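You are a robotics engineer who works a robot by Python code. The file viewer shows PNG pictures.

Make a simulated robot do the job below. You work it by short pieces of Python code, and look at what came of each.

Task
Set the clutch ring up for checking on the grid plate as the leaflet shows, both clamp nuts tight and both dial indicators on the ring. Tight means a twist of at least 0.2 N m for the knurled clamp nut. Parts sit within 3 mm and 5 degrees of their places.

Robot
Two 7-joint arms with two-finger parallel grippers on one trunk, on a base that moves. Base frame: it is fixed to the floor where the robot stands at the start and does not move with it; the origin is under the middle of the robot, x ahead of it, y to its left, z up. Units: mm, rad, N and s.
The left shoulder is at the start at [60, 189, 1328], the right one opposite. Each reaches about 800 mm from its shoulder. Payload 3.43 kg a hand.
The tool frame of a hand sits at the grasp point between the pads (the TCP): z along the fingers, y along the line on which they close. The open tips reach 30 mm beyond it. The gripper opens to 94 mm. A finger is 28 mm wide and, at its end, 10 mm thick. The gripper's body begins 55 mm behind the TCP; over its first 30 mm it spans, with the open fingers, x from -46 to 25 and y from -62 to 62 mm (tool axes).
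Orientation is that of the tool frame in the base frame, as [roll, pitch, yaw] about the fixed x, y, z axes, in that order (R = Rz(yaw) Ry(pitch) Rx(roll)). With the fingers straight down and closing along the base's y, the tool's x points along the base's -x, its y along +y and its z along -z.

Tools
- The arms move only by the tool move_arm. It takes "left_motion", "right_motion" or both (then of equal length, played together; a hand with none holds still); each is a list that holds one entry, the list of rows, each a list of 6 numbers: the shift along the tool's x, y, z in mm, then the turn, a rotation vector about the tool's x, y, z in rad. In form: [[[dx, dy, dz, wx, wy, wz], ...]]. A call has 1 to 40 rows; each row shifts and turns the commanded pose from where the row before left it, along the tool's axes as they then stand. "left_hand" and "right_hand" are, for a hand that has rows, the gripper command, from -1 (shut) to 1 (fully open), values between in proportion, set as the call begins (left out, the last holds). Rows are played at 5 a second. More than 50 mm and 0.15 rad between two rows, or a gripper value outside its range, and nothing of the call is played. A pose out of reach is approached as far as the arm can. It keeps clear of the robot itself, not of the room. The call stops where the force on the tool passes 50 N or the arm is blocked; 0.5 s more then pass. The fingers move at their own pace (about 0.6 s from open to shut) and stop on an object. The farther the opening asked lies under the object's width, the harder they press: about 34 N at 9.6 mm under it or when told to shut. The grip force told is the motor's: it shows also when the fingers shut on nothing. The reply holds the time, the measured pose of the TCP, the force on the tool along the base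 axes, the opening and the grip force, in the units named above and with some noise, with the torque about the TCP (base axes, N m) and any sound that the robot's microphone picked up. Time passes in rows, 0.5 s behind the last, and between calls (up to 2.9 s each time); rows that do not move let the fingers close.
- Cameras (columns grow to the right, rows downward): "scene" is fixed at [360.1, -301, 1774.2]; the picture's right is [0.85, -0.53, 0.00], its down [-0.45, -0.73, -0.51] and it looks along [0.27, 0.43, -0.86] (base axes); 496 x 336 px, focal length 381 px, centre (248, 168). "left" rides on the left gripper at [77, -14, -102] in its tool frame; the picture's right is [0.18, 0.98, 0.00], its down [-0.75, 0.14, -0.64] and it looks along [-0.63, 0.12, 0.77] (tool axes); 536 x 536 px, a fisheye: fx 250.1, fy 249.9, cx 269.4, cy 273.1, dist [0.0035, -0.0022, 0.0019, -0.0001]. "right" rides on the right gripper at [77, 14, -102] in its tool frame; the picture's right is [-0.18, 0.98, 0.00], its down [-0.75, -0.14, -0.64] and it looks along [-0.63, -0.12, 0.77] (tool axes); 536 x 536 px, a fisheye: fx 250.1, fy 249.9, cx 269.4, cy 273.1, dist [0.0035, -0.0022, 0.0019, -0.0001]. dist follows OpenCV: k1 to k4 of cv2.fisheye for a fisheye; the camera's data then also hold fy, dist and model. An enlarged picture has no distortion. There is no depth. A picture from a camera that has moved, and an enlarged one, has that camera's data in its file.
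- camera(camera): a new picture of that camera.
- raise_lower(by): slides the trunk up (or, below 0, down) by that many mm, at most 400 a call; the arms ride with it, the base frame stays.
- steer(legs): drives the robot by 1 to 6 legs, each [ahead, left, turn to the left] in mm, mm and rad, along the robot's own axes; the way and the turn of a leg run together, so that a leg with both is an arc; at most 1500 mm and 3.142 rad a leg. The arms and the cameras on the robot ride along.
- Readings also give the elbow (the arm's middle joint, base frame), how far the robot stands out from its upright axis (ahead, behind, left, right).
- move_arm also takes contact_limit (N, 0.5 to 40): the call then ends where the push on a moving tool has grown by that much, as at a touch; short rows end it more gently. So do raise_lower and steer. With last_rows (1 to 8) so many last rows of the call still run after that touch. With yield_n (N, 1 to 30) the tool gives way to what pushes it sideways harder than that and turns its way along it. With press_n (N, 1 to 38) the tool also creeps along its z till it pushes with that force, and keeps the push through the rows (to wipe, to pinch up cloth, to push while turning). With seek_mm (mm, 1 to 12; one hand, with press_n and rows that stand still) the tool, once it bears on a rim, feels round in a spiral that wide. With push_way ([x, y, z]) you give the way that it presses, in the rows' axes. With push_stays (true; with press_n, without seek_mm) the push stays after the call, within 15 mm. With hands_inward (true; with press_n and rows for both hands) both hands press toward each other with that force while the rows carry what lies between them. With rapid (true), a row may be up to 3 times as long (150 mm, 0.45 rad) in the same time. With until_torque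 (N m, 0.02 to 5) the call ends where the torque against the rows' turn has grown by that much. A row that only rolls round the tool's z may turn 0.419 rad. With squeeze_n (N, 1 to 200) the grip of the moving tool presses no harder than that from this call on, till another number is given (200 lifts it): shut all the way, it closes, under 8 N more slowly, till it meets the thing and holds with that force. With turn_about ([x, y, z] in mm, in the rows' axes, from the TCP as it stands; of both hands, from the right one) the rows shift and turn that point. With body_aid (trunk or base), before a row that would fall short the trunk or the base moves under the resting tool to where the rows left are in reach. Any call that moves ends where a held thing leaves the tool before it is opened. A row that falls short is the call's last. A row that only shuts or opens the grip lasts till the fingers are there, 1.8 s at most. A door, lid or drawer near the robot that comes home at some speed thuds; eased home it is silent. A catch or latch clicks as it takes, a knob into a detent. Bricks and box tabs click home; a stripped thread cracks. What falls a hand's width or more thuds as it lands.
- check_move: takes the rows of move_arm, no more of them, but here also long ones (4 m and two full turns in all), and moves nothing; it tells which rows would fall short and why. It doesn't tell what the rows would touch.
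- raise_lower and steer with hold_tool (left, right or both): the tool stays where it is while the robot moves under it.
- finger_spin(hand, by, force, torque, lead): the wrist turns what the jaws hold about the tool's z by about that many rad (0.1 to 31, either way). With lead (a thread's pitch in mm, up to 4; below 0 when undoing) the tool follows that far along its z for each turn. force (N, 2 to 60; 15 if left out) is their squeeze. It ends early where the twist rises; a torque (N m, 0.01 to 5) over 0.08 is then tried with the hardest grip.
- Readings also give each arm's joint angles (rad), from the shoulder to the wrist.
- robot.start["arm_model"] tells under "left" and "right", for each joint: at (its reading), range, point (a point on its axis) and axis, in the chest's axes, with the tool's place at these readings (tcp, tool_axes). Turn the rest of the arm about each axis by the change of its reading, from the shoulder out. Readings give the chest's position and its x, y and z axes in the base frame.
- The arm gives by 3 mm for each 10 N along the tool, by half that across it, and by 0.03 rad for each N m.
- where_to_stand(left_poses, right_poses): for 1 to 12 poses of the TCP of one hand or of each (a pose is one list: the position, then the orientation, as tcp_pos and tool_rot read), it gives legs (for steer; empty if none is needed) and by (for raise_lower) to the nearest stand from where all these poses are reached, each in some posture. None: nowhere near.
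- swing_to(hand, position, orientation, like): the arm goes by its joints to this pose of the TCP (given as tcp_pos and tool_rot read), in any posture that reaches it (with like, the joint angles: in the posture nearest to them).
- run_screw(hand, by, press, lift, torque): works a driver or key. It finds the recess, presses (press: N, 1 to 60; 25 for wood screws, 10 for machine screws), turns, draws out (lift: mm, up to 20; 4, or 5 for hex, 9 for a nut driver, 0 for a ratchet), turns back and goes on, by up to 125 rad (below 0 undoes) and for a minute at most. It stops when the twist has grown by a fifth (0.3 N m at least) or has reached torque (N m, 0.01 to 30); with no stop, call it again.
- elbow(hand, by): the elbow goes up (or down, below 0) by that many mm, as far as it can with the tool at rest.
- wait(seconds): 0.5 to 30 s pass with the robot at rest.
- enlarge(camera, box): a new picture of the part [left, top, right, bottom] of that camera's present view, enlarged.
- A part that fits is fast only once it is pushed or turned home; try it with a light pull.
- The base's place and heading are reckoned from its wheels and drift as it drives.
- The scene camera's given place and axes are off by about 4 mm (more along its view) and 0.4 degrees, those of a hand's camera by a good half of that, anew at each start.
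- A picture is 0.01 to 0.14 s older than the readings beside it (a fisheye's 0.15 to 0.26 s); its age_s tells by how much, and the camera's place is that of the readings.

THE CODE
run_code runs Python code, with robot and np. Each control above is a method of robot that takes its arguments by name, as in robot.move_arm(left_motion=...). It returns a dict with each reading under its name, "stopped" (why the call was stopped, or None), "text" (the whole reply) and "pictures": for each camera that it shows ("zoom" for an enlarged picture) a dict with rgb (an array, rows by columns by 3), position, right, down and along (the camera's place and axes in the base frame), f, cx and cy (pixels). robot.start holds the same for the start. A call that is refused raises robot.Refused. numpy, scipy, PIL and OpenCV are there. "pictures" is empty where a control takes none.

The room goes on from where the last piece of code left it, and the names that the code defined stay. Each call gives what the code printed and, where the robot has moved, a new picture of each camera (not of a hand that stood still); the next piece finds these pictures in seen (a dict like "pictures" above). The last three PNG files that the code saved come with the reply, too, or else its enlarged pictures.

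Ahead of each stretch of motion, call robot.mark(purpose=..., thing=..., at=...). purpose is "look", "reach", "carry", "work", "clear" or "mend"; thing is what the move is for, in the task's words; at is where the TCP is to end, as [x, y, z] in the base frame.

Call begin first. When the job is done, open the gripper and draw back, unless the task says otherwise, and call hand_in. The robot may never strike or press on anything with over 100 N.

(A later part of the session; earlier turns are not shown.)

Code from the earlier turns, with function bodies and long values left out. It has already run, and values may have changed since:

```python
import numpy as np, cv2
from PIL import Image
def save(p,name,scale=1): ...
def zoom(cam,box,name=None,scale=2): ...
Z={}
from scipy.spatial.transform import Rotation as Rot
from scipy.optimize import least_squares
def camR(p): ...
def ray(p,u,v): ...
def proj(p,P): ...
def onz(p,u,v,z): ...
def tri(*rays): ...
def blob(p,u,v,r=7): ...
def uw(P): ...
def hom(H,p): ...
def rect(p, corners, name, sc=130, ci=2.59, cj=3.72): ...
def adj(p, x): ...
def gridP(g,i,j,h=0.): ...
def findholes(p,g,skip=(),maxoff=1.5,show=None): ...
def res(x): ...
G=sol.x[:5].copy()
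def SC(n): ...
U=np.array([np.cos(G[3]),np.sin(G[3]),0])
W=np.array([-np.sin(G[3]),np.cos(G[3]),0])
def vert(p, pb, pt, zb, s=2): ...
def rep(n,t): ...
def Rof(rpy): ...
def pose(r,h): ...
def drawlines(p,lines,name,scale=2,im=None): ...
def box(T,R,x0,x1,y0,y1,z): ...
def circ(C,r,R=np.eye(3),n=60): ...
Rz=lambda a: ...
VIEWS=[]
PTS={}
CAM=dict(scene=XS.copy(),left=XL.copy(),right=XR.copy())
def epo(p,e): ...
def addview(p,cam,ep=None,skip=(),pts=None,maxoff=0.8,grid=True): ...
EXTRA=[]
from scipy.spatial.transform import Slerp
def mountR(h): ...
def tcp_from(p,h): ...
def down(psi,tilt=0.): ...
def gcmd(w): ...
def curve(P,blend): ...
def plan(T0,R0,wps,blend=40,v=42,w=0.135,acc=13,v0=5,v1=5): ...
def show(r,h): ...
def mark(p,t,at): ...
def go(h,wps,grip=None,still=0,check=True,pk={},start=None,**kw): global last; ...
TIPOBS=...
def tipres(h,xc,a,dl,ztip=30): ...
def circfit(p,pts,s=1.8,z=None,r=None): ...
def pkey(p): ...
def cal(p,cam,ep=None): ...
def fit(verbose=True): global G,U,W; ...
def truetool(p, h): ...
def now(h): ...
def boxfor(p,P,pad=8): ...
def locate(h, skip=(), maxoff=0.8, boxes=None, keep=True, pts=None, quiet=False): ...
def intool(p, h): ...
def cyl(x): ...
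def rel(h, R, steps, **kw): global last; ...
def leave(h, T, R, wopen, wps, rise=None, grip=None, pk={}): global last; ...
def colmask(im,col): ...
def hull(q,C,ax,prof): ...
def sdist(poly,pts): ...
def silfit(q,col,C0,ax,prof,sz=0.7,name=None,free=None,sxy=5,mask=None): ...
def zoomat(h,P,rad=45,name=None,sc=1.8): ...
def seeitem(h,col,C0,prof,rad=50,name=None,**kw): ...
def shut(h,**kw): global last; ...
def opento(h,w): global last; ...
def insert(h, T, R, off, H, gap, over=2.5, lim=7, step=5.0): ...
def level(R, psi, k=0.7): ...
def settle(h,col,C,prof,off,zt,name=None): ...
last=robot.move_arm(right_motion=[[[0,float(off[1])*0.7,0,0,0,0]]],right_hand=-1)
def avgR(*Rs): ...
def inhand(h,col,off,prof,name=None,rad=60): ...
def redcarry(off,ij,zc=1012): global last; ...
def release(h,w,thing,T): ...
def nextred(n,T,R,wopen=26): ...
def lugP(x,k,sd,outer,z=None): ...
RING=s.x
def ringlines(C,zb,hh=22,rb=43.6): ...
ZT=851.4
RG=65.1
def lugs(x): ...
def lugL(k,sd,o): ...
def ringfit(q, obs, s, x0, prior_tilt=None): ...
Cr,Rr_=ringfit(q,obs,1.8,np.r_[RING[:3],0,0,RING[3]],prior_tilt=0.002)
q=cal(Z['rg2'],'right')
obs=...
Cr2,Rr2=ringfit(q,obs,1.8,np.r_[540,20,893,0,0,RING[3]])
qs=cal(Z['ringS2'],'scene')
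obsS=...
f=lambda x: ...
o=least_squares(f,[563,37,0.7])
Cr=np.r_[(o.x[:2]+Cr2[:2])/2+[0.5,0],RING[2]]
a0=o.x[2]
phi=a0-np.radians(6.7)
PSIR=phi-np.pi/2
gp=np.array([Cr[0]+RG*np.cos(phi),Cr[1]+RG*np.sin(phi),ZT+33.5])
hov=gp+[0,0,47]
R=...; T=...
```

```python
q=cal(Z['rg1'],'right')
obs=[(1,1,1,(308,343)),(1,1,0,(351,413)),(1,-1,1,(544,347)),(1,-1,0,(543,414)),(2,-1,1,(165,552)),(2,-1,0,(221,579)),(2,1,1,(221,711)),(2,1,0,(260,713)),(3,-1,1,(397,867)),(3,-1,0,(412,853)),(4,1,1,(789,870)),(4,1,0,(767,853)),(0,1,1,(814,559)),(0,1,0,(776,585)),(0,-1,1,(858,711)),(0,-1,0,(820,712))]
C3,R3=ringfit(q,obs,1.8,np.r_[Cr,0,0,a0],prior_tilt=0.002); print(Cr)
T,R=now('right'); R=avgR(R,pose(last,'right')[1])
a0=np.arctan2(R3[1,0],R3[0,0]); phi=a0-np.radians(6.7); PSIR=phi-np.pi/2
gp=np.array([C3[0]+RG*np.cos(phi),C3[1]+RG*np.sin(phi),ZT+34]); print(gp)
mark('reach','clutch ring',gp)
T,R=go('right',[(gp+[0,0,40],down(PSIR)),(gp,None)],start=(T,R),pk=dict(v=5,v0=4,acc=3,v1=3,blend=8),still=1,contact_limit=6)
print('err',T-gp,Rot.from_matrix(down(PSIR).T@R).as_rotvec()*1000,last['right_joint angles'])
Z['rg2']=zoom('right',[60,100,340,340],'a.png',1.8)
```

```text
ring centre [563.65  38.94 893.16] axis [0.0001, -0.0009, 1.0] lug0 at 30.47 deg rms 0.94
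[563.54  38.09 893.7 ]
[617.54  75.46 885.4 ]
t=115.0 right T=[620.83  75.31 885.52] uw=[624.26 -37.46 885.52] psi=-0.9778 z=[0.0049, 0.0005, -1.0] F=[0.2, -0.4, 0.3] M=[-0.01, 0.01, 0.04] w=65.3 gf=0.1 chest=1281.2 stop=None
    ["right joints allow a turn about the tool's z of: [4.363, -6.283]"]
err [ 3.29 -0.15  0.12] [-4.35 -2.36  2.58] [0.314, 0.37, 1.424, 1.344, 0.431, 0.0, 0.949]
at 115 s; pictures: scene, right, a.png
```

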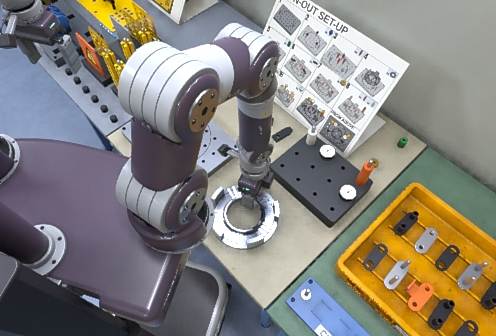

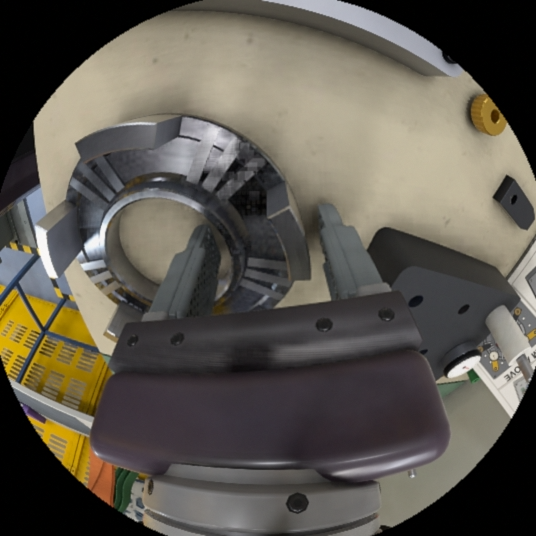

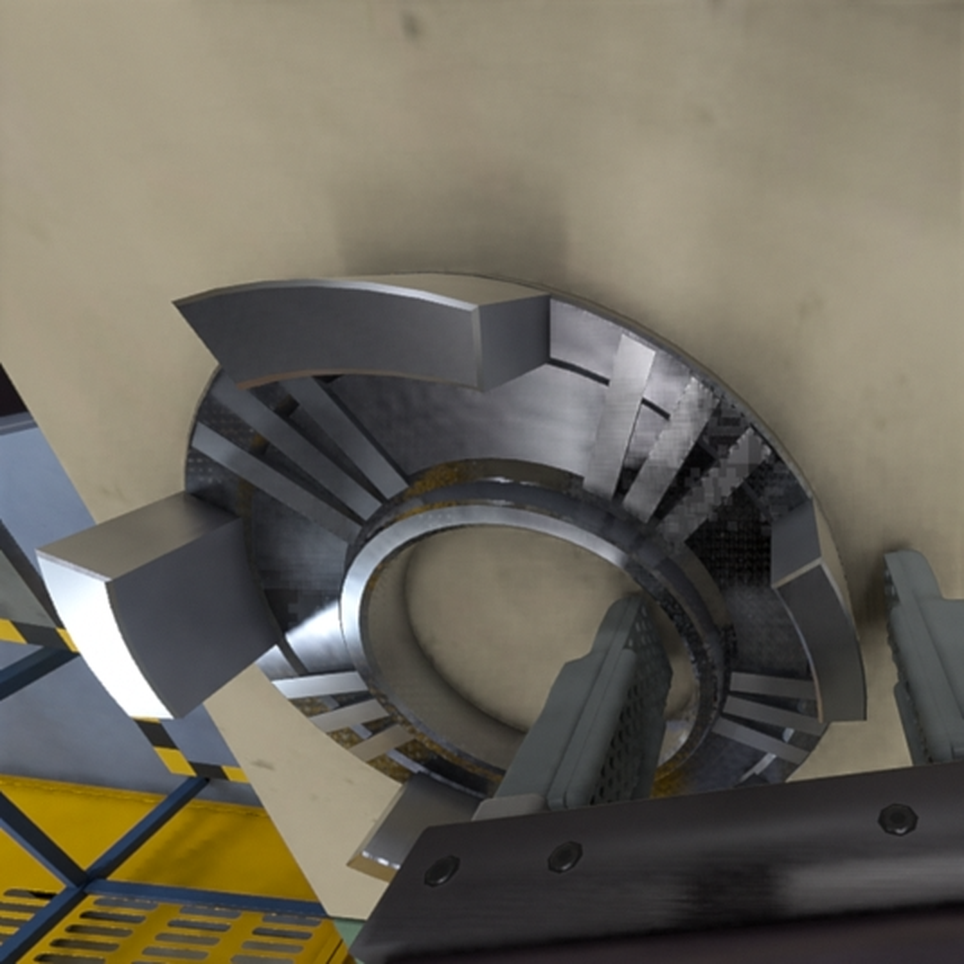

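```python
q=cal(Z['rg2'],'right')
obs=[(1,1,1,(173,302)),(1,1,0,(239,388)),(1,-1,1,(479,305)),(1,-1,0,(480,389)),(2,-1,1,(36,550)),(2,-1,0,(108,580)),(2,1,1,(130,717)),(2,1,0,(174,718)),(3,-1,1,(346,864)),(3,-1,0,(362,850)),(0,1,1,(821,559)),(0,1,0,(773,589)),(0,-1,1,(866,719)),(0,-1,0,(820,722))]
C3,R3=ringfit(q,obs,1.8,np.r_[Cr,0,0,a0],prior_tilt=0.002)
T,R=now('right'); o=R.T@(C3-T); print('ring centre in tool',o)
d=[float(o[0]),float(o[1]+RG)]
last=robot.move_arm(right_motion=[[[d[0]*0.8,d[1]*0.8,0,0,0,0],[0]*6]],right_hand=gcmd(58)); show(last,'right')
T,R=shut('right')
RGRIP=avgR(R,pose(last,'right')[1])
mark('carry','clutch ring',gridP(G,0,0)+RG*np.array([np.cos(G[3]+np.radians(137.3)),np.sin(G[3]+np.radians(137.3)),0])+[0,0,17.4+34])
T,R=rel('right',RGRIP,[[0,0,2],[0,0,4],[0,0,5],[0,0,4],[0,0,0],[0,0,0],[0,0,0]]); print(last.get('right_mean force'))
Z['rg3']=zoom('right',[60,100,340,340],'a.png',1.8)
```

```text
ring centre [565.36  39.08 892.38] axis [0.0003, -0.0004, 1.0] lug0 at 30.34 deg rms 1.09
ring centre in tool [  0.94 -66.21  -7.15]
t=115.5 right T=[617.77  75.93 883.79] uw=[621.36 -36.3  883.79] psi=-0.9778 z=[0.0044, 0.0006, -1.0] F=[0.0, 0.1, 0.1] M=[-0.01, -0.01, 0.05] w=58.3 gf=0.1 chest=1281.2 stop=None
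    ["right joints allow a turn about the tool's z of: [4.363, -6.283]"]
t=116.4 right T=[618.35  75.69 884.9 ] uw=[621.89 -36.63 884.9 ] psi=-0.9738 z=[-0.0016, -0.0048, -1.0] F=[4.6, 1.4, 0.9] M=[-0.1, 0.5, 0.06] w=48.3 gf=33.7 chest=1280.5 stop=None
    ["right joints allow a turn about the tool's z of: [4.363, -6.283]"]
t=117.9 right T=[621.07  75.69 895.93] uw=[624.56 -37.12 895.93] psi=-0.9804 z=[0.0188, 0.0109, -0.9998] F=[0.1, 0.6, -16.0] M=[0.34, -0.56, -0.08] w=47.8 gf=33.3 chest=1280.4 stop=None
    ["right joints allow a turn about the tool's z of: [4.363, -6.283]"]
[-0.12, 0.55, -14.94]
at 118 s; pictures: scene, right, a.png
```

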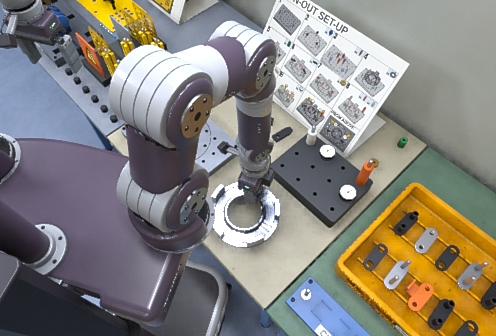

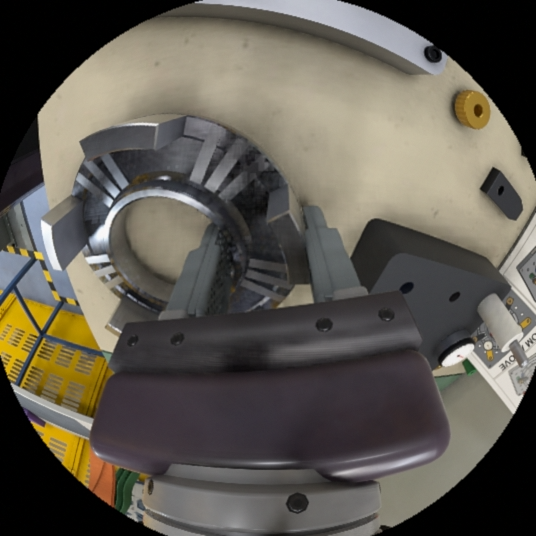

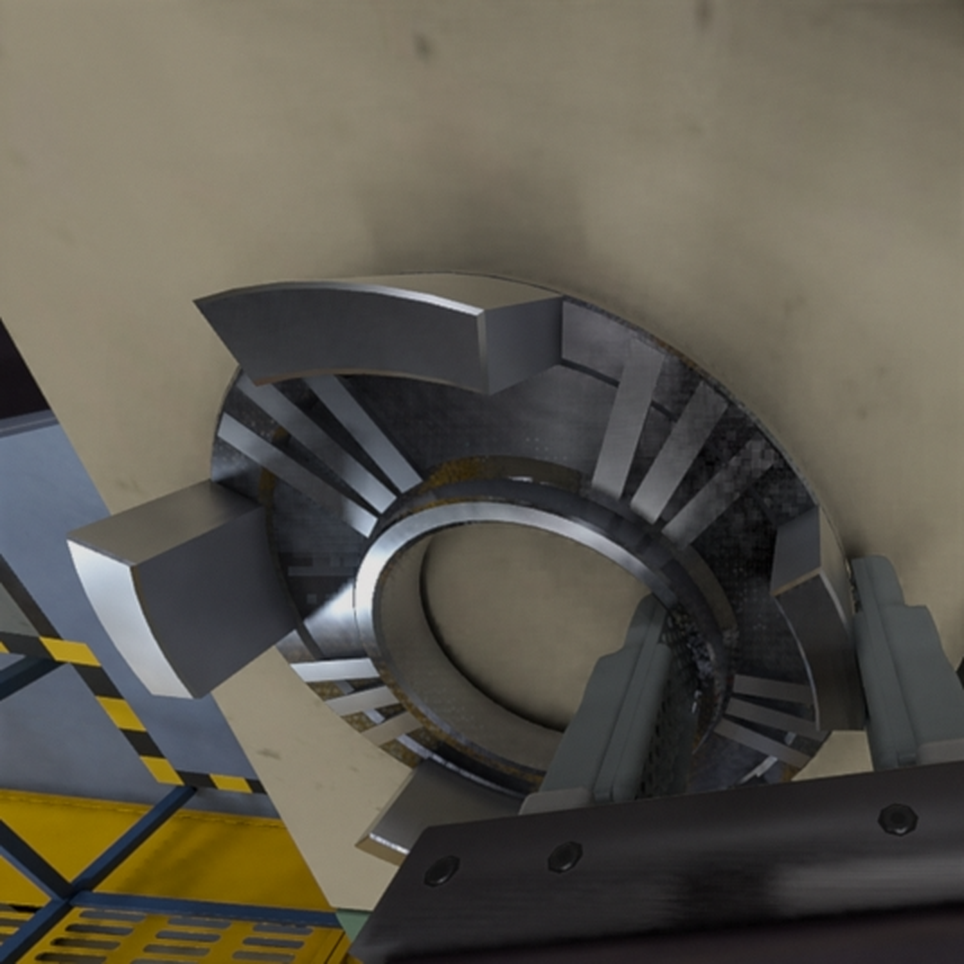

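```python
q=cal(Z['rg3'],'right')
obs=[(1,1,1,(193,301)),(1,1,0,(255,386)),(1,-1,1,(484,314)),(1,-1,0,(489,393)),(2,-1,1,(66,541)),(2,-1,0,(135,567)),(2,1,1,(152,695)),(2,1,0,(195,699)),(3,-1,1,(356,845)),(3,-1,0,(372,832)),(0,1,1,(821,566)),(0,1,0,(772,596)),(0,-1,1,(865,730)),(0,-1,0,(818,730))]
C4,R4=ringfit(q,obs,1.8,np.r_[Cr,0,0,a0])
T,R=now('right'); print('centre in tool',R.T@(C4-T),'axis in tool',np.round(R.T@R4[:,2],4))
q=cal(Z['rg2'],'right')
obs=[(1,1,1,(173,302)),(1,1,0,(239,388)),(1,-1,1,(479,305)),(1,-1,0,(480,389)),(2,-1,1,(36,550)),(2,-1,0,(108,580)),(2,1,1,(130,717)),(2,1,0,(174,718)),(3,-1,1,(346,864)),(3,-1,0,(362,850)),(0,1,1,(821,559)),(0,1,0,(773,589)),(0,-1,1,(866,719)),(0,-1,0,(820,722))]
_=ringfit(q,obs,1.8,np.r_[Cr,0,0,a0])
print(R.T@np.array(last['right_torque']))
p=zoom('right',[170,170,350,330],'a.png',1.8)
p=zoom('scene',[200,165,300,255],'b.png',2)
```

```text
ring centre [565.4   38.91 898.8 ] axis [-0.051, -0.0455, 0.9977] lug0 at 29.50 deg rms 1.21
centre in tool [  0.42 -66.64  -4.32] axis in tool [-0.01 -0.05 -1.  ]
ring centre [565.38  39.05 892.27] axis [0.0024, -0.0025, 1.0] lug0 at 30.30 deg rms 1.12
[-0.65 -0.03  0.08]
at 118 s; pictures: a.png, b.png
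```

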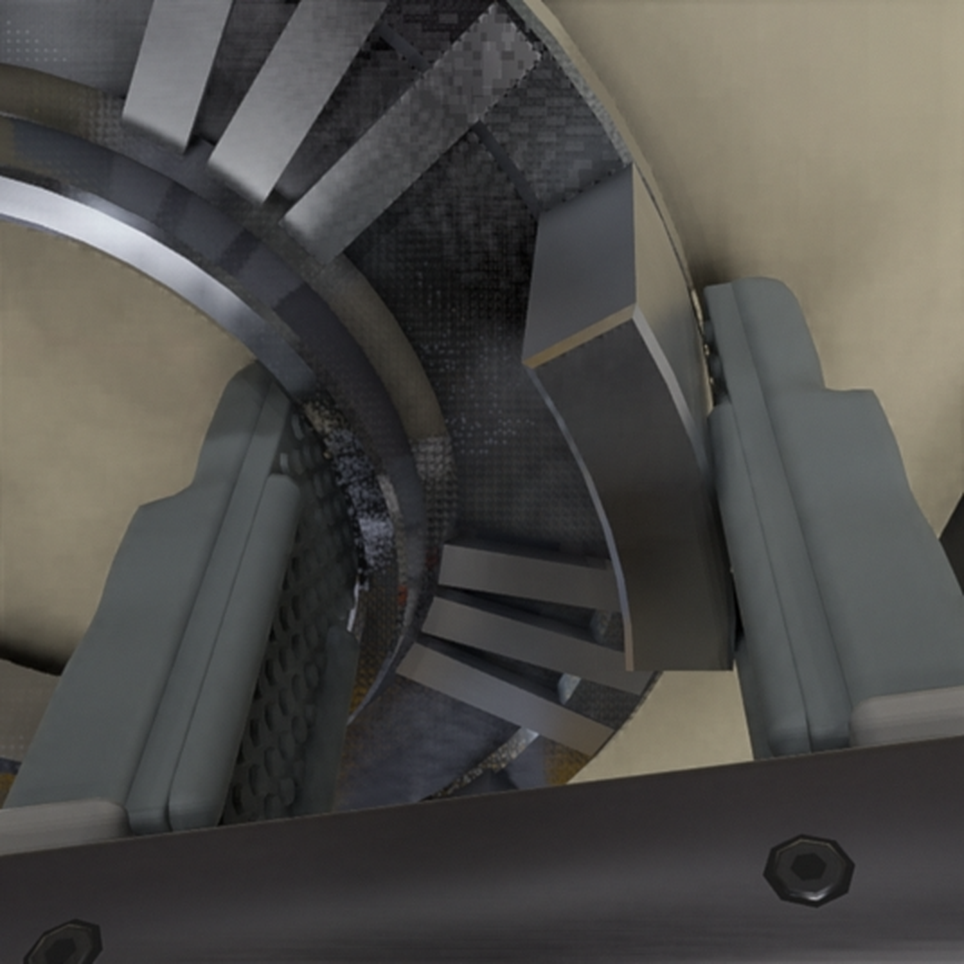

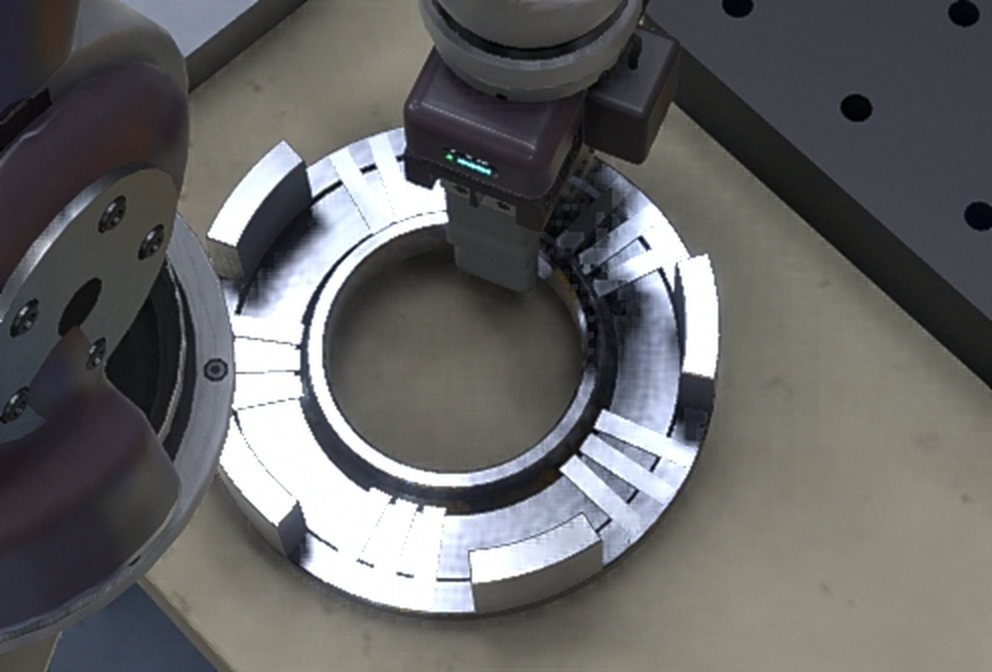

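```python
last=robot.move_arm(right_motion=[[[0,0,0,0.015,0,0]]*4+[[0]*6]*3]); T,R=show(last,'right'); print(last.get('right_mean force'),R.T@np.array(last['right_torque']))
Z['rg4']=zoom('right',[60,100,340,340],'a.png',1.8)
```

```text
t=119.4 right T=[621.86  75.27 895.65] uw=[625.27 -37.69 895.65] psi=-0.9763 z=[-0.032, -0.0219, -0.9992] F=[0.4, -0.2, -16.0] M=[0.45, -0.52, 0.02] w=48.8 gf=34.1 chest=1280.5 stop=None
    ["right joints allow a turn about the tool's z of: [4.363, -4.189]"]
[0.32, -0.13, -16.35] [-0.68  0.08 -0.02]
at 119 s; pictures: scene, right, a.png
```

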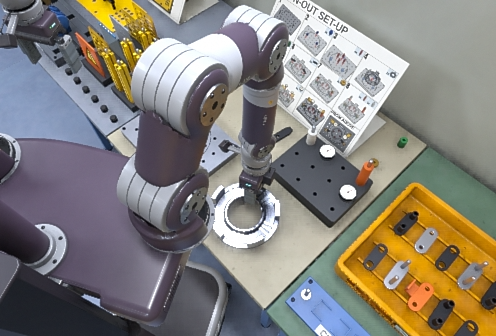

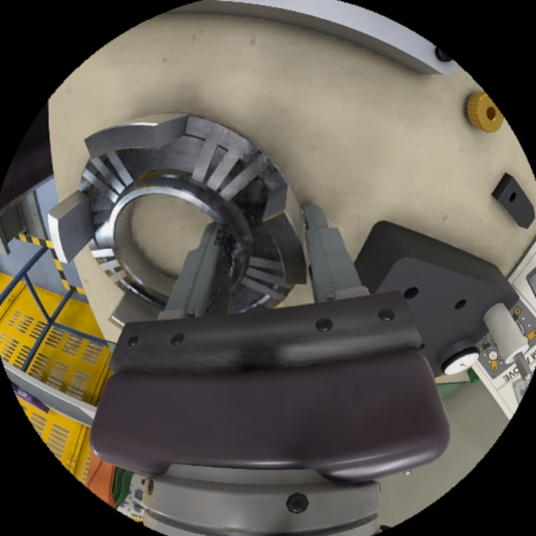

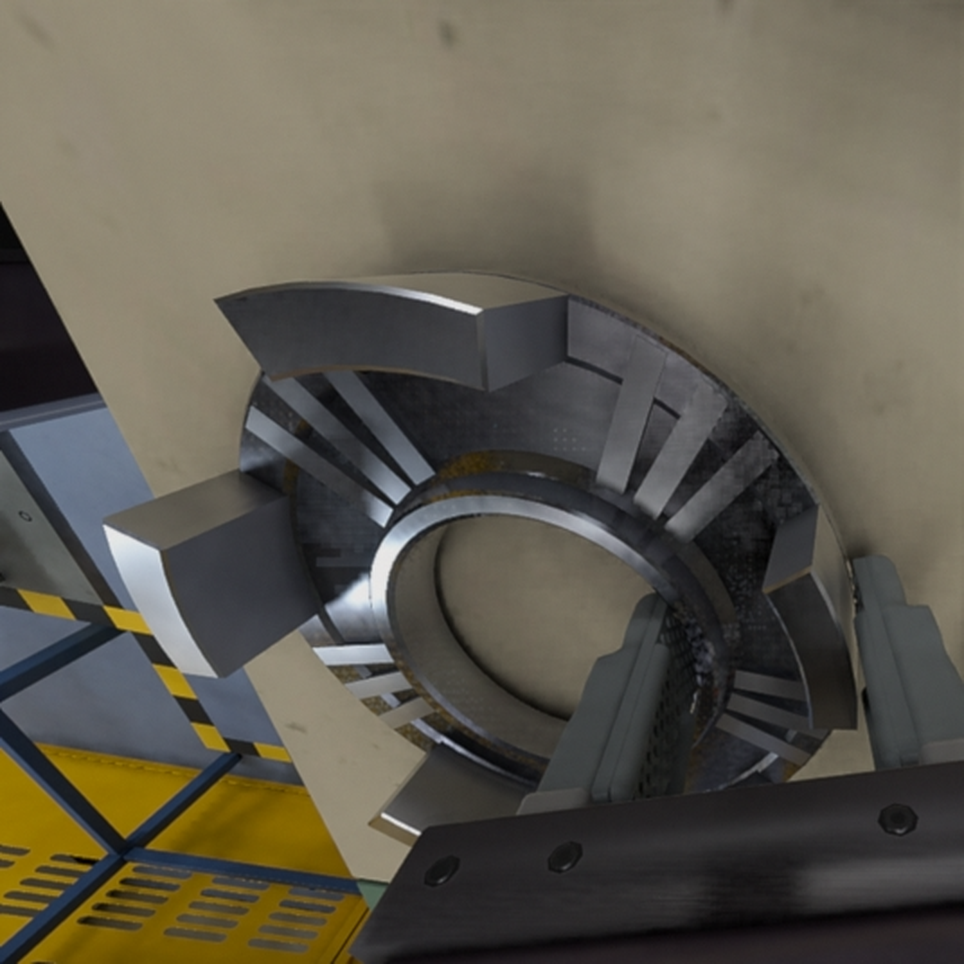

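```python
T,R=now('right')
mark('mend','clutch ring',[T[0],T[1],ZT+34])
last=robot.move_arm(right_motion=[[[0,0,2,-0.015,0,0],[0,0,4,-0.02,0,0],[0,0,4,-0.02,0,0],[0,0,3,-0.005,0,0],[0,0,1.5,0,0,0]]]); T,R=show(last,'right')
T,R=opento('right',62)
print(last['text'])
p=zoom('right',[60,100,340,340],'a.png',1.8); Z['rg5']=p
Z['ringS3']=zoom('scene',[195,168,305,262],'b.png',2)
Z['tipL94a']=zoom('left',[130,190,210,270]); Z['tipL94b']=zoom('left',[320,215,400,295])
Image.fromarray(np.hstack([Z['tipL94a']['rgb'],Z['tipL94b']['rgb']])).save('c.png')
```

```text
t=120.6 right T=[615.69  72.53 887.63] uw=[618.71 -39.26 887.63] psi=-0.9715 z=[-0.0155, -0.0139, -0.9998] F=[3.0, 0.3, 8.3] M=[-0.59, 0.75, 0.26] w=48.1 gf=32.9 chest=1281.2 stop=None
    ["right joints allow a turn about the tool's z of: [4.363, -6.283]"]
t=122.0 right T=[615.77  74.89 888.34] uw=[619.21 -36.96 888.34] psi=-0.9757 z=[-0.0176, -0.0121, -0.9998] F=[0.5, 0.0, -0.1] M=[0.01, -0.03, 0.02] w=62.1 gf=0.1 chest=1280.8 stop=None
    ["right joints allow a turn about the tool's z of: [4.363, -6.283]"]
clock: 122.0
left_tcp_pos: [341.7, 481.2, 1166.8]
left_tool_rot: [-3.141, -0.001, -2.427]
left_ft_force: [0.6, 0.5, -0.4]
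left_mean force: [-0.04, -0.22, 0.09]
left_torque: [-0.01, 0.02, 0.0]
left_grip_width: 94.2
left_grip_force: 0.1
left_joint angles: [0.127, 0.22, 0.056, 2.285, 0.0, 0.583, -0.127]
left_elbow: [221.6, 351.5, 1579.9]
right_tcp_pos: [614.8, 74.6, 888.4]
right_tool_rot: [-3.119, -0.003, 2.168]
right_ft_force: [0.5, 0.0, -0.1]
right_mean force: [0.41, 0.31, 0.3]
right_torque: [0.01, -0.03, 0.02]
right_grip_width: 62.1
right_grip_force: 0.1
right_joint angles: [0.309, 0.421, 1.323, 1.428, 0.415, -0.009, 0.963]
right_elbow: [593.7, 64.6, 1362.7]
right joints allow a turn about the tool's z of: [4.363, -6.283]
trunk travel left (down, up): [-854.0, 136.0]
robot x, y, heading: [223.9, 87.5, 0.714]
stands out: [394.0, 236.0, 287.0, 316.0]
chest position: [228.2, 84.9, 1280.8]
chest axes: [[0.7552, 0.6555, -0.0009], [-0.6555, 0.7552, 0.0001], [0.0007, 0.0005, 1.0]]
stops so far: 2, the hardest at 52 N
at 122 s; pictures: scene, right, a.png, b.png, c.png
```

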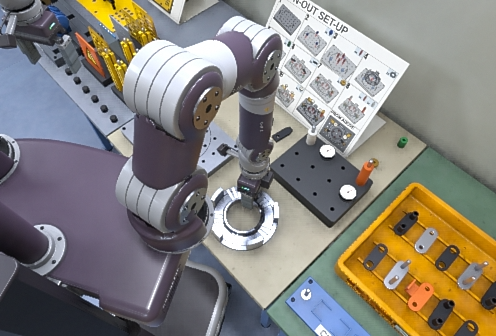

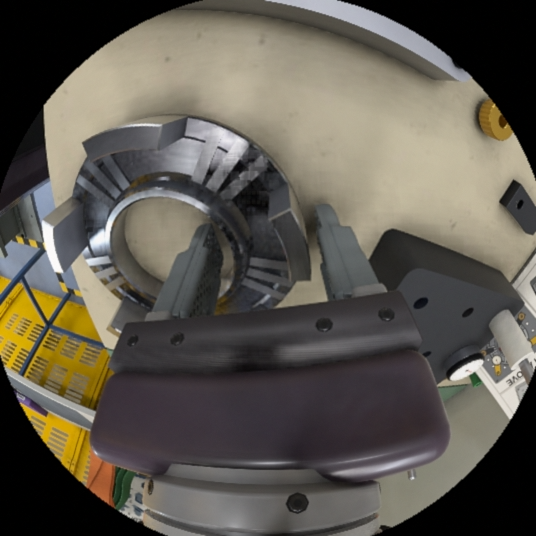

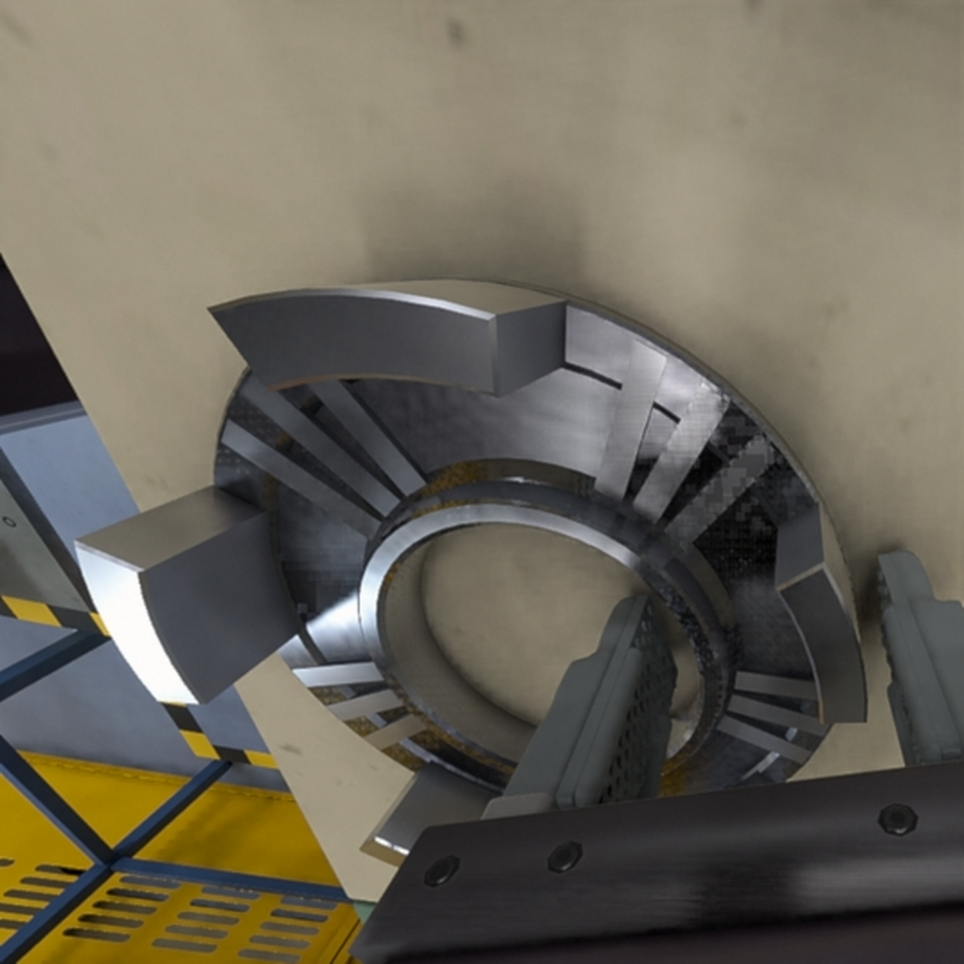

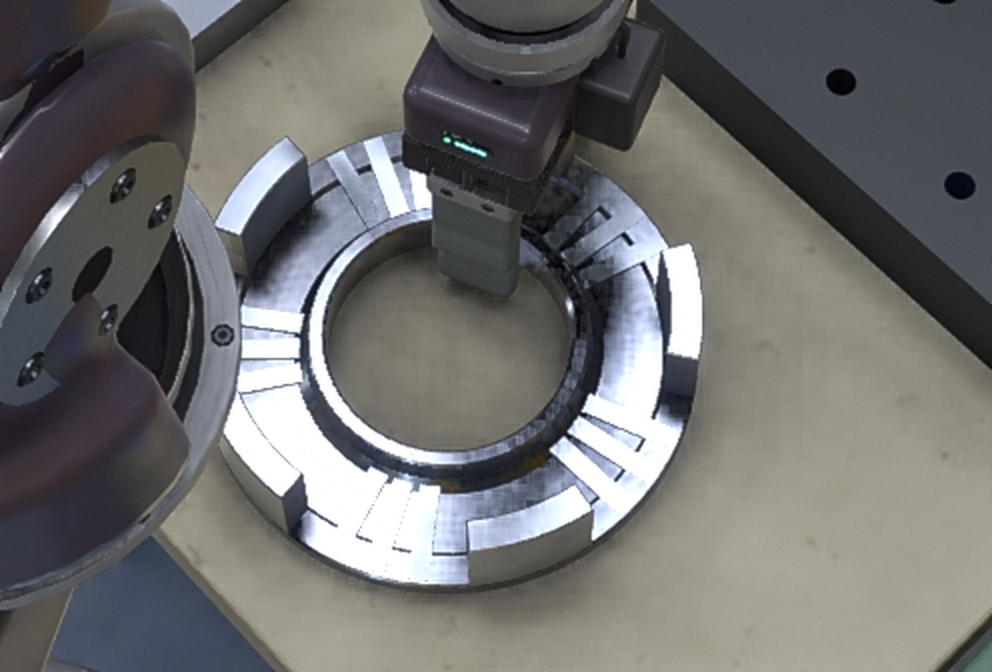

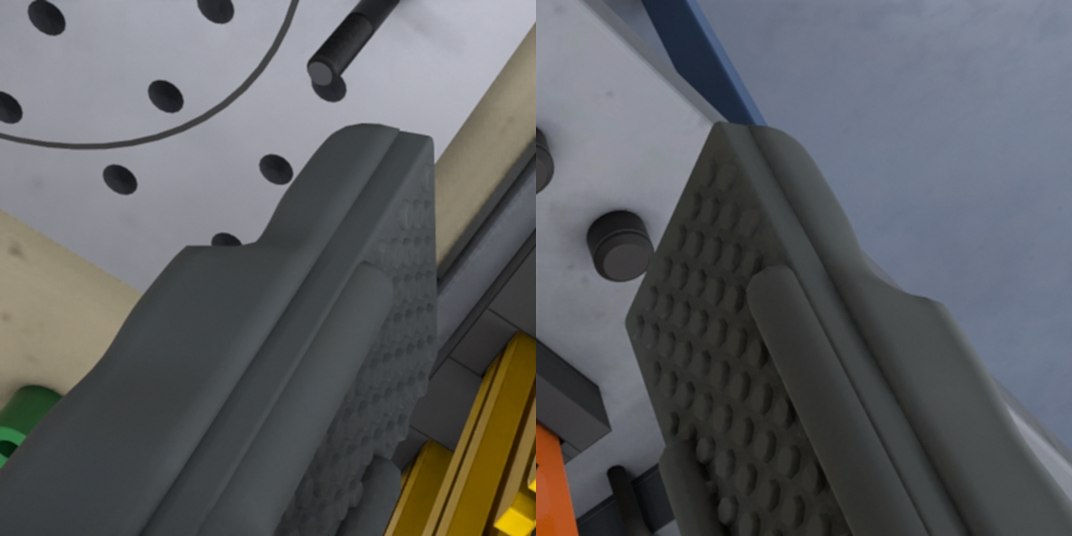

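```python
import time
TIPOBS['left']=[(Z['tipL94a'],94.2,-1,1,(433.5*1.8,137*1.8)),(Z['tipL94a'],94.2,-1,-1,(437.5*1.8,335*1.8)),(Z['tipL94b'],94.2,1,1,(182*1.8,122*1.8)),(Z['tipL94b'],94.2,1,-1,(89.5*1.8,322*1.8))]
EXTRA[:]=[lambda g,cam,ep,pts: tipres('right',cam['right'],13.85,0.9)/2.0,lambda g,cam,ep,pts: tipres('left',cam['left'],13.85,0.9)/2.0]
locate('left',skip=[(0,3)])
VIEWS[:]=[v for v in VIEWS if len(v[3])>=9 or v[4]]
t0=time.time(); s=fit(2); print(time.time()-t0,len(VIEWS),tipres('left',CAM['left'],13.85,0.9))
q=cal(Z['rg5'],'right')
obs=[(1,1,1,(207,309)),(1,1,0,(267,390)),(1,-1,1,(496,318)),(1,-1,0,(497,397)),(2,-1,1,(74,543)),(2,-1,0,(142,570)),(2,1,1,(159,701)),(2,1,0,(201,704)),(3,-1,1,(360,849)),(3,-1,0,(376,836)),(0,1,1,(825,562)),(0,1,0,(779,590)),(0,-1,1,(867,722)),(0,-1,0,(822,723))]
C5,R5=ringfit(q,obs,1.8,np.r_[Cr,0,0,a0],prior_tilt=0.002)
qs=cal(Z['ringS3'],'scene')
obsS=[(1,-1,1,(286,136)),(1,-1,0,(305,158)),(1,1,1,(213,228)),(1,1,0,(243,236)),(2,1,1,(285,496)),(2,1,0,(303,473)),(3,-1,1,(470,551)),(3,-1,0,(468,521)),(3,1,1,(593,508)),(3,1,0,(576,485)),(4,-1,1,(699,357)),(4,-1,0,(668,354)),(4,1,1,(689,243)),(4,1,0,(659,251))]
o=least_squares(lambda x: np.concatenate([proj(qs,np.r_[x[:2],RING[2]]+Rz(x[2])@lugL(k,sd,o))-(np.array(px)+.5)/2 for k,sd,o,px in obsS]),[563,37,0.7]); print(o.x,np.degrees(o.x[2]-G[3]),np.abs(o.fun).max())
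```

```text
holes [24] rms 0.04 dv [-0.1  -0.4  -0.47] [ 0.46 -0.11  0.01] T [ 342.69  482.05 1167.69] z [-0.0016, -0.0021, -1.0] psi 0.7151
G [531.7286 333.4605 876.1628   0.1798  35.9481] +- [0.206  0.1926 0.3699 0.0009 0.0307]
scene [ 1.2976  0.0316  6.5484 -0.0053 -0.0001  0.0106] +- [1.2824 1.1486 0.9173 0.001  0.0012 0.0012]
left [-0.5902 -0.6969 -0.1621 -0.0001 -0.0005  0.0015] +- [0.1972 0.2017 0.2972 0.0009 0.001  0.0009]
right [ 2.3759  0.1956 -3.4793  0.0005 -0.0014  0.    ] +- [0.1319 0.1325 0.3008 0.0004 0.0006 0.0007]
{0: array([ 2.8502, -0.4018, -0.0075])} rms 0.5811797316450511
[[-0.16 -0.69 -1.23 -1.89 -2.92 -1.27]
 [ 0.38  0.22  0.73  0.24  0.17  0.25]
 [-0.67 -0.06 -0.01  0.45 -0.7   0.27]
 [ 0.56 -0.03  1.14  0.06  1.02 -0.36]
 [ 1.8  -0.24 -0.66 -0.07 -0.51  0.59]
 [-0.4  -0.09  0.44  0.1  -1.29  0.29]
 [-0.27  0.74 -0.72 -0.31 -1.09  0.06]
 [ 0.25 -0.68 -0.15  0.64  0.12  0.4 ]]
21.00197434425354 40 [-1.72  0.15 -0.81 22.86  0.28 -2.78  0.78  0.91]
ring centre [561.5   37.98 893.45] axis [-0.0005, -0.0018, 1.0] lug0 at 30.10 deg rms 0.94
[559.09  36.15   0.71] 30.36543596888328 1.4929191687000412
at 122 s; pictures: 372_zoom.png
```

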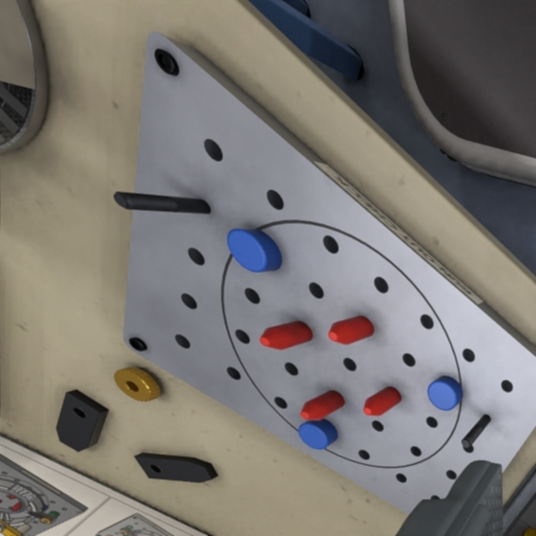

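```python
TIPOBS['left'].pop(1)
print(PTS['hole'],PTS['B1'],PTS['DA'])
CR=np.array([560.5,37.2,ZT]); A0=G[3]+np.radians(30.25)
def gpose(C,phi,rad,h,flip):
    # TCP at radius rad in direction phi from the ring's centre C (its underside), h above it
    return np.array([C[0]+rad*np.cos(phi),C[1]+rad*np.sin(phi),C[2]+h]),down(phi+(np.pi/2 if flip else -np.pi/2))
def rowsof(poses):
    return [[float(a) for a in np.r_[R0.T@(T1-T0),Rot.from_matrix(R0.T@R1).as_rotvec()]] for (T0,R0),(T1,R1) in zip(poses[:-1],poses[1:])]
OPT={'i':dict(turn=np.radians(-30.25),right=(A0+np.radians(-144+11),65.1,34,True),left=(A0+np.radians(72-8),83.6,41,False)),
     'ii':dict(turn=np.radians(41.75),right=(A0+np.radians(-144+8),83.6,41,True),left=(A0+np.radians(72-11),65.1,34,False))}
CF=gridP(G,0,0,17.4)
for nm,O_ in OPT.items():
    seq={}
    for h in ('left','right'):
        phi,rad,hh,fl=O_[h]; T,R=now(h)
        g=lambda C,t,dz: gpose(C+[0,0,dz],phi+t,rad,hh,fl)
        mid=(CR+CF)/2; mid[2]=ZT
        first=(T+[0,0,70],R) if h=='right' else (T+[20,-100,-50],R)
        second=g(CR,0,70) if h=='right' else (T+[60,-200,-100],R)
        seq[h]=[(T,R),first,second,g(CR,0,60),g(CR,0,0),g(CR,0,50),g(CR,0,100),g(mid,O_['turn']/2,100),g(CF,O_['turn'],60),g(CF,O_['turn'],0)]
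        print(nm,h,uw(seq[h][4][0]),uw(seq[h][-1][0]))
    print(nm,robot.check_move(left_motion=[rowsof(seq['left'])],right_motion=[rowsof(seq['right'])])['text'])
```

```text
[847.28  -4.02 894.23] [716.26  89.49 911.42] [837.18  52.94 912.19]
i left [551.92  19.74 892.4 ] [619.44 308.14 934.56]
i right [ 543.75 -127.12  885.4 ] [538.39 185.39 927.56]
i left hand would fall short: row 2, 3, 4, 5, 6, 7 (row 2: the arm would meet the robot's body; short by 4.0 mm and 0.0 rad; another posture of the arm reaches the last pose; with body_aid the robot looks for a place from which the rows are in reach)
right hand would fall short: row 6, 7, 8, 9 (row 6: the arm would meet the robot's body; short by 11.0 mm and 0.0 rad; another posture of the arm reaches the last pose; with body_aid the robot looks for a place from which the rows are in reach)
ii left [556.7    1.46 885.4 ] [538.39 280.61 927.56]
ii right [ 535.43 -144.09  892.4 ] [619.44 157.86 934.56]
ii left hand would fall short: row 2, 3, 4, 5, 6, 7 (row 2: the arm would meet the robot's body; short by 5.0 mm and 0.0 rad; another posture of the arm reaches the last pose; with body_aid the robot looks for a place from which the rows are in reach)
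right hand would fall short: row 6, 7, 8, 9 (row 6: the arm would meet the robot's body; short by 11.0 mm and 0.0 rad; another posture of the arm reaches the last pose; with body_aid the robot looks for a place from which the rows are in reach)
at 122 s; pictures: scene
```

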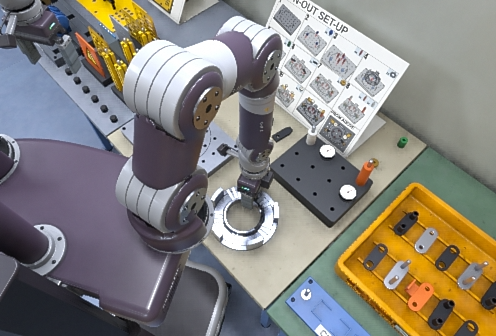

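```python
def tb(u,w,z): return u*U+w*W+np.array([0,0,z])
for up in (0,60,120):
  for nm,O_ in OPT.items():
    seq={}
    for h in ('left','right'):
        phi,rad,hh,fl=O_[h]; T,R=now(h)
        g=lambda C,t,dz: gpose(C+[0,0,dz-up],phi+t,rad,hh,fl)
        mid=(CR+CF)/2; mid[2]=ZT
        first=(T+[0,0,60],R) if h=='right' else (tb(520,350,1140-up),R)
        second=g(CR,0,60) if h=='right' else (tb(570,200,1050-up),g(CR,0,0)[1])
        seq[h]=[(T,R),first,second,g(CR,0,58),g(CR,0,0),g(CR,0,50),g(CR+tb(20,20,0),0,100),g(mid+tb(15,0,0),O_['turn']/2,100),g(CF,O_['turn'],60),g(CF,O_['turn'],0)]
    print(up,nm,robot.check_move(left_motion=[rowsof(seq['left'])],right_motion=[rowsof(seq['right'])])['text'])
```

```text
0 i right hand would fall short: row 6, 7, 8, 9 (row 6: the arm would meet the robot's body; short by 17.0 mm and 0.0 rad; another posture of the arm reaches the last pose; with body_aid the robot looks for a place from which the rows are in reach)
0 ii right hand would fall short: row 6, 7, 8, 9 (row 6: the arm would meet the robot's body; short by 18.0 mm and 0.0 rad; another posture of the arm reaches the last pose; with body_aid the robot looks for a place from which the rows are in reach)
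60 i every row is in reach
60 ii every row is in reach
120 i every row is in reach
120 ii left hand would fall short: row 4 (row 4: the arm would meet the robot's body; short by 7.0 mm and 0.0 rad; another posture of the arm reaches the last pose; with body_aid the robot looks for a place from which the rows are in reach)
at 122 s; pictures: scene
```

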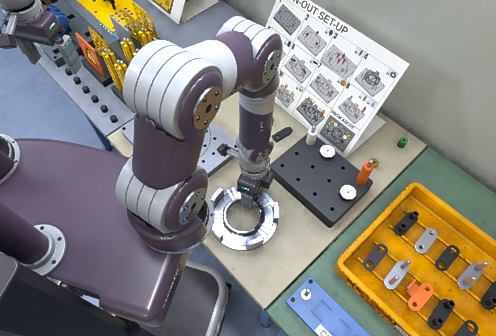

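```python
def go2(wl,wr,gl=None,gr=None,still=0,pkl={},pkr={},sl=None,sr=None,delay=(0,0),check=True,**kw):
    global last
    a=plan(*(sl or now('left')),wl,**pkl)[0]; b=plan(*(sr or now('right')),wr,**pkr)[0]
    z=[[0.]*6]; a=z*delay[0]+a; b=z*delay[1]+b; n=max(len(a),len(b))+still; a+=z*(n-len(a)); b+=z*(n-len(b))
    if check:
        c=robot.check_move(left_motion=[a],right_motion=[b])
        if 'every row is in reach' not in c['text']: print('CHECK:',c['text']); raise RuntimeError('rows fall short')
    if gl is not None: kw['left_hand']=gcmd(gl)
    if gr is not None: kw['right_hand']=gcmd(gr)
    last=robot.move_arm(left_motion=[a],right_motion=[b],**kw); return show(last,'left'),show(last,'right')
def est(h):
    T,R=now(h); T2,R2=pose(last,h); return (T+T2)/2,avgR(R,R2)
GRIP=dict(left=(np.radians(72-11),65.1,34,False),right=(np.radians(-144+9),83.6,41,True))
def hand_on(h,C,a0,dz=0):
    da,rad,hh,fl=GRIP[h]; return gpose(np.array(C)+[0,0,dz],a0+da,rad,hh,fl)
sr0=est('right')
mark('mend','clutch ring',sr0[0]+[0,0,60])
last=robot.raise_lower(by=60); show(last,'right'); sl=locate('left',skip=[(0,3)]); sr=est('right'); sr=(sr[0],avgR(sr[1],sr0[1]))
hl=hand_on('left',CR,A0,52); hr=hand_on('right',CR,A0,45)
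mark('reach','clutch ring',hand_on('right',CR,A0)[0])
(Tl,Rl),(Tr,Rr)=go2([(tb(530,350,1150),None),(tb(570,170,1030),hl[1]),(hl[0]+[0,0,50],None),(hl[0],None)],[(tb(600,-110,955),None if 0 else Slerp([0,1],Rot.from_matrix([sr[1],hr[1]]))(0.55).as_matrix()),(hr[0]+[0,0,14],hr[1]),(hr[0],None)],gl=64,gr=27,still=2,pkl=dict(blend=60,v1=3,acc=11),pkr=dict(blend=30,v=25,v1=3,acc=8),sl=sl,sr=sr)
print('err',Tl-hl[0],Rot.from_matrix(hl[1].T@Rl).as_rotvec()*1000,Tr-hr[0],Rot.from_matrix(hr[1].T@Rr).as_rotvec()*1000)
Z['tl']=zoom('left',[90,110,330,320],'a.png',1.8); Z['tr']=zoom('right',[200,90,450,320],'b.png',1.8)
```

```text
t=123.5 right T=[615.44  72.59 946.67] uw=[618.5  -38.63 946.67] psi=-0.9757 z=[-0.0198, -0.012, -0.9997] F=[0.6, -0.3, 1.1] M=[0.02, 0.01, -0.01] w=62.1 gf=0.1 chest=1340.6 stop=None
holes [24] rms 0.03 dv [ 0.44 -0.23 -0.28] [0.2  0.44 0.3 ] T [ 342.74  482.4  1226.37] z [-0.0024, -0.0029, -1.0] psi 0.7150
t=128.2 left T=[545.69 100.86 937.44] uw=[554.93   1.66 937.44] psi=0.2037 z=[-0.0004, 0.0021, -1.0] F=[-1.1, -0.1, 0.0] M=[0.01, -0.03, 0.03] w=64.2 gf=0.0 chest=1340.0 stop=None
    ["left joints allow a turn about the tool's z of: [3.665, -2.443]", "right joints allow a turn about the tool's z of: [3.142, -2.793]"]
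t=128.2 right T=[555.21 -45.26 938.59] uw=[ 538.17 -143.82  938.59] psi=-0.0747 z=[-0.0021, -0.0023, -1.0] F=[-0.6, 0.1, 0.3] M=[0.0, -0.02, 0.02] w=26.9 gf=0.0 chest=1340.0 stop=None
    ["left joints allow a turn about the tool's z of: [3.665, -2.443]", "right joints allow a turn about the tool's z of: [3.142, -2.793]"]
err [-1.77 -0.12  0.04] [-2.15 -0.07 -2.11] [1.2  0.88 1.19] [ 2.42  1.87 -2.92]
at 128 s; pictures: scene, right, left, a.png, b.png
```

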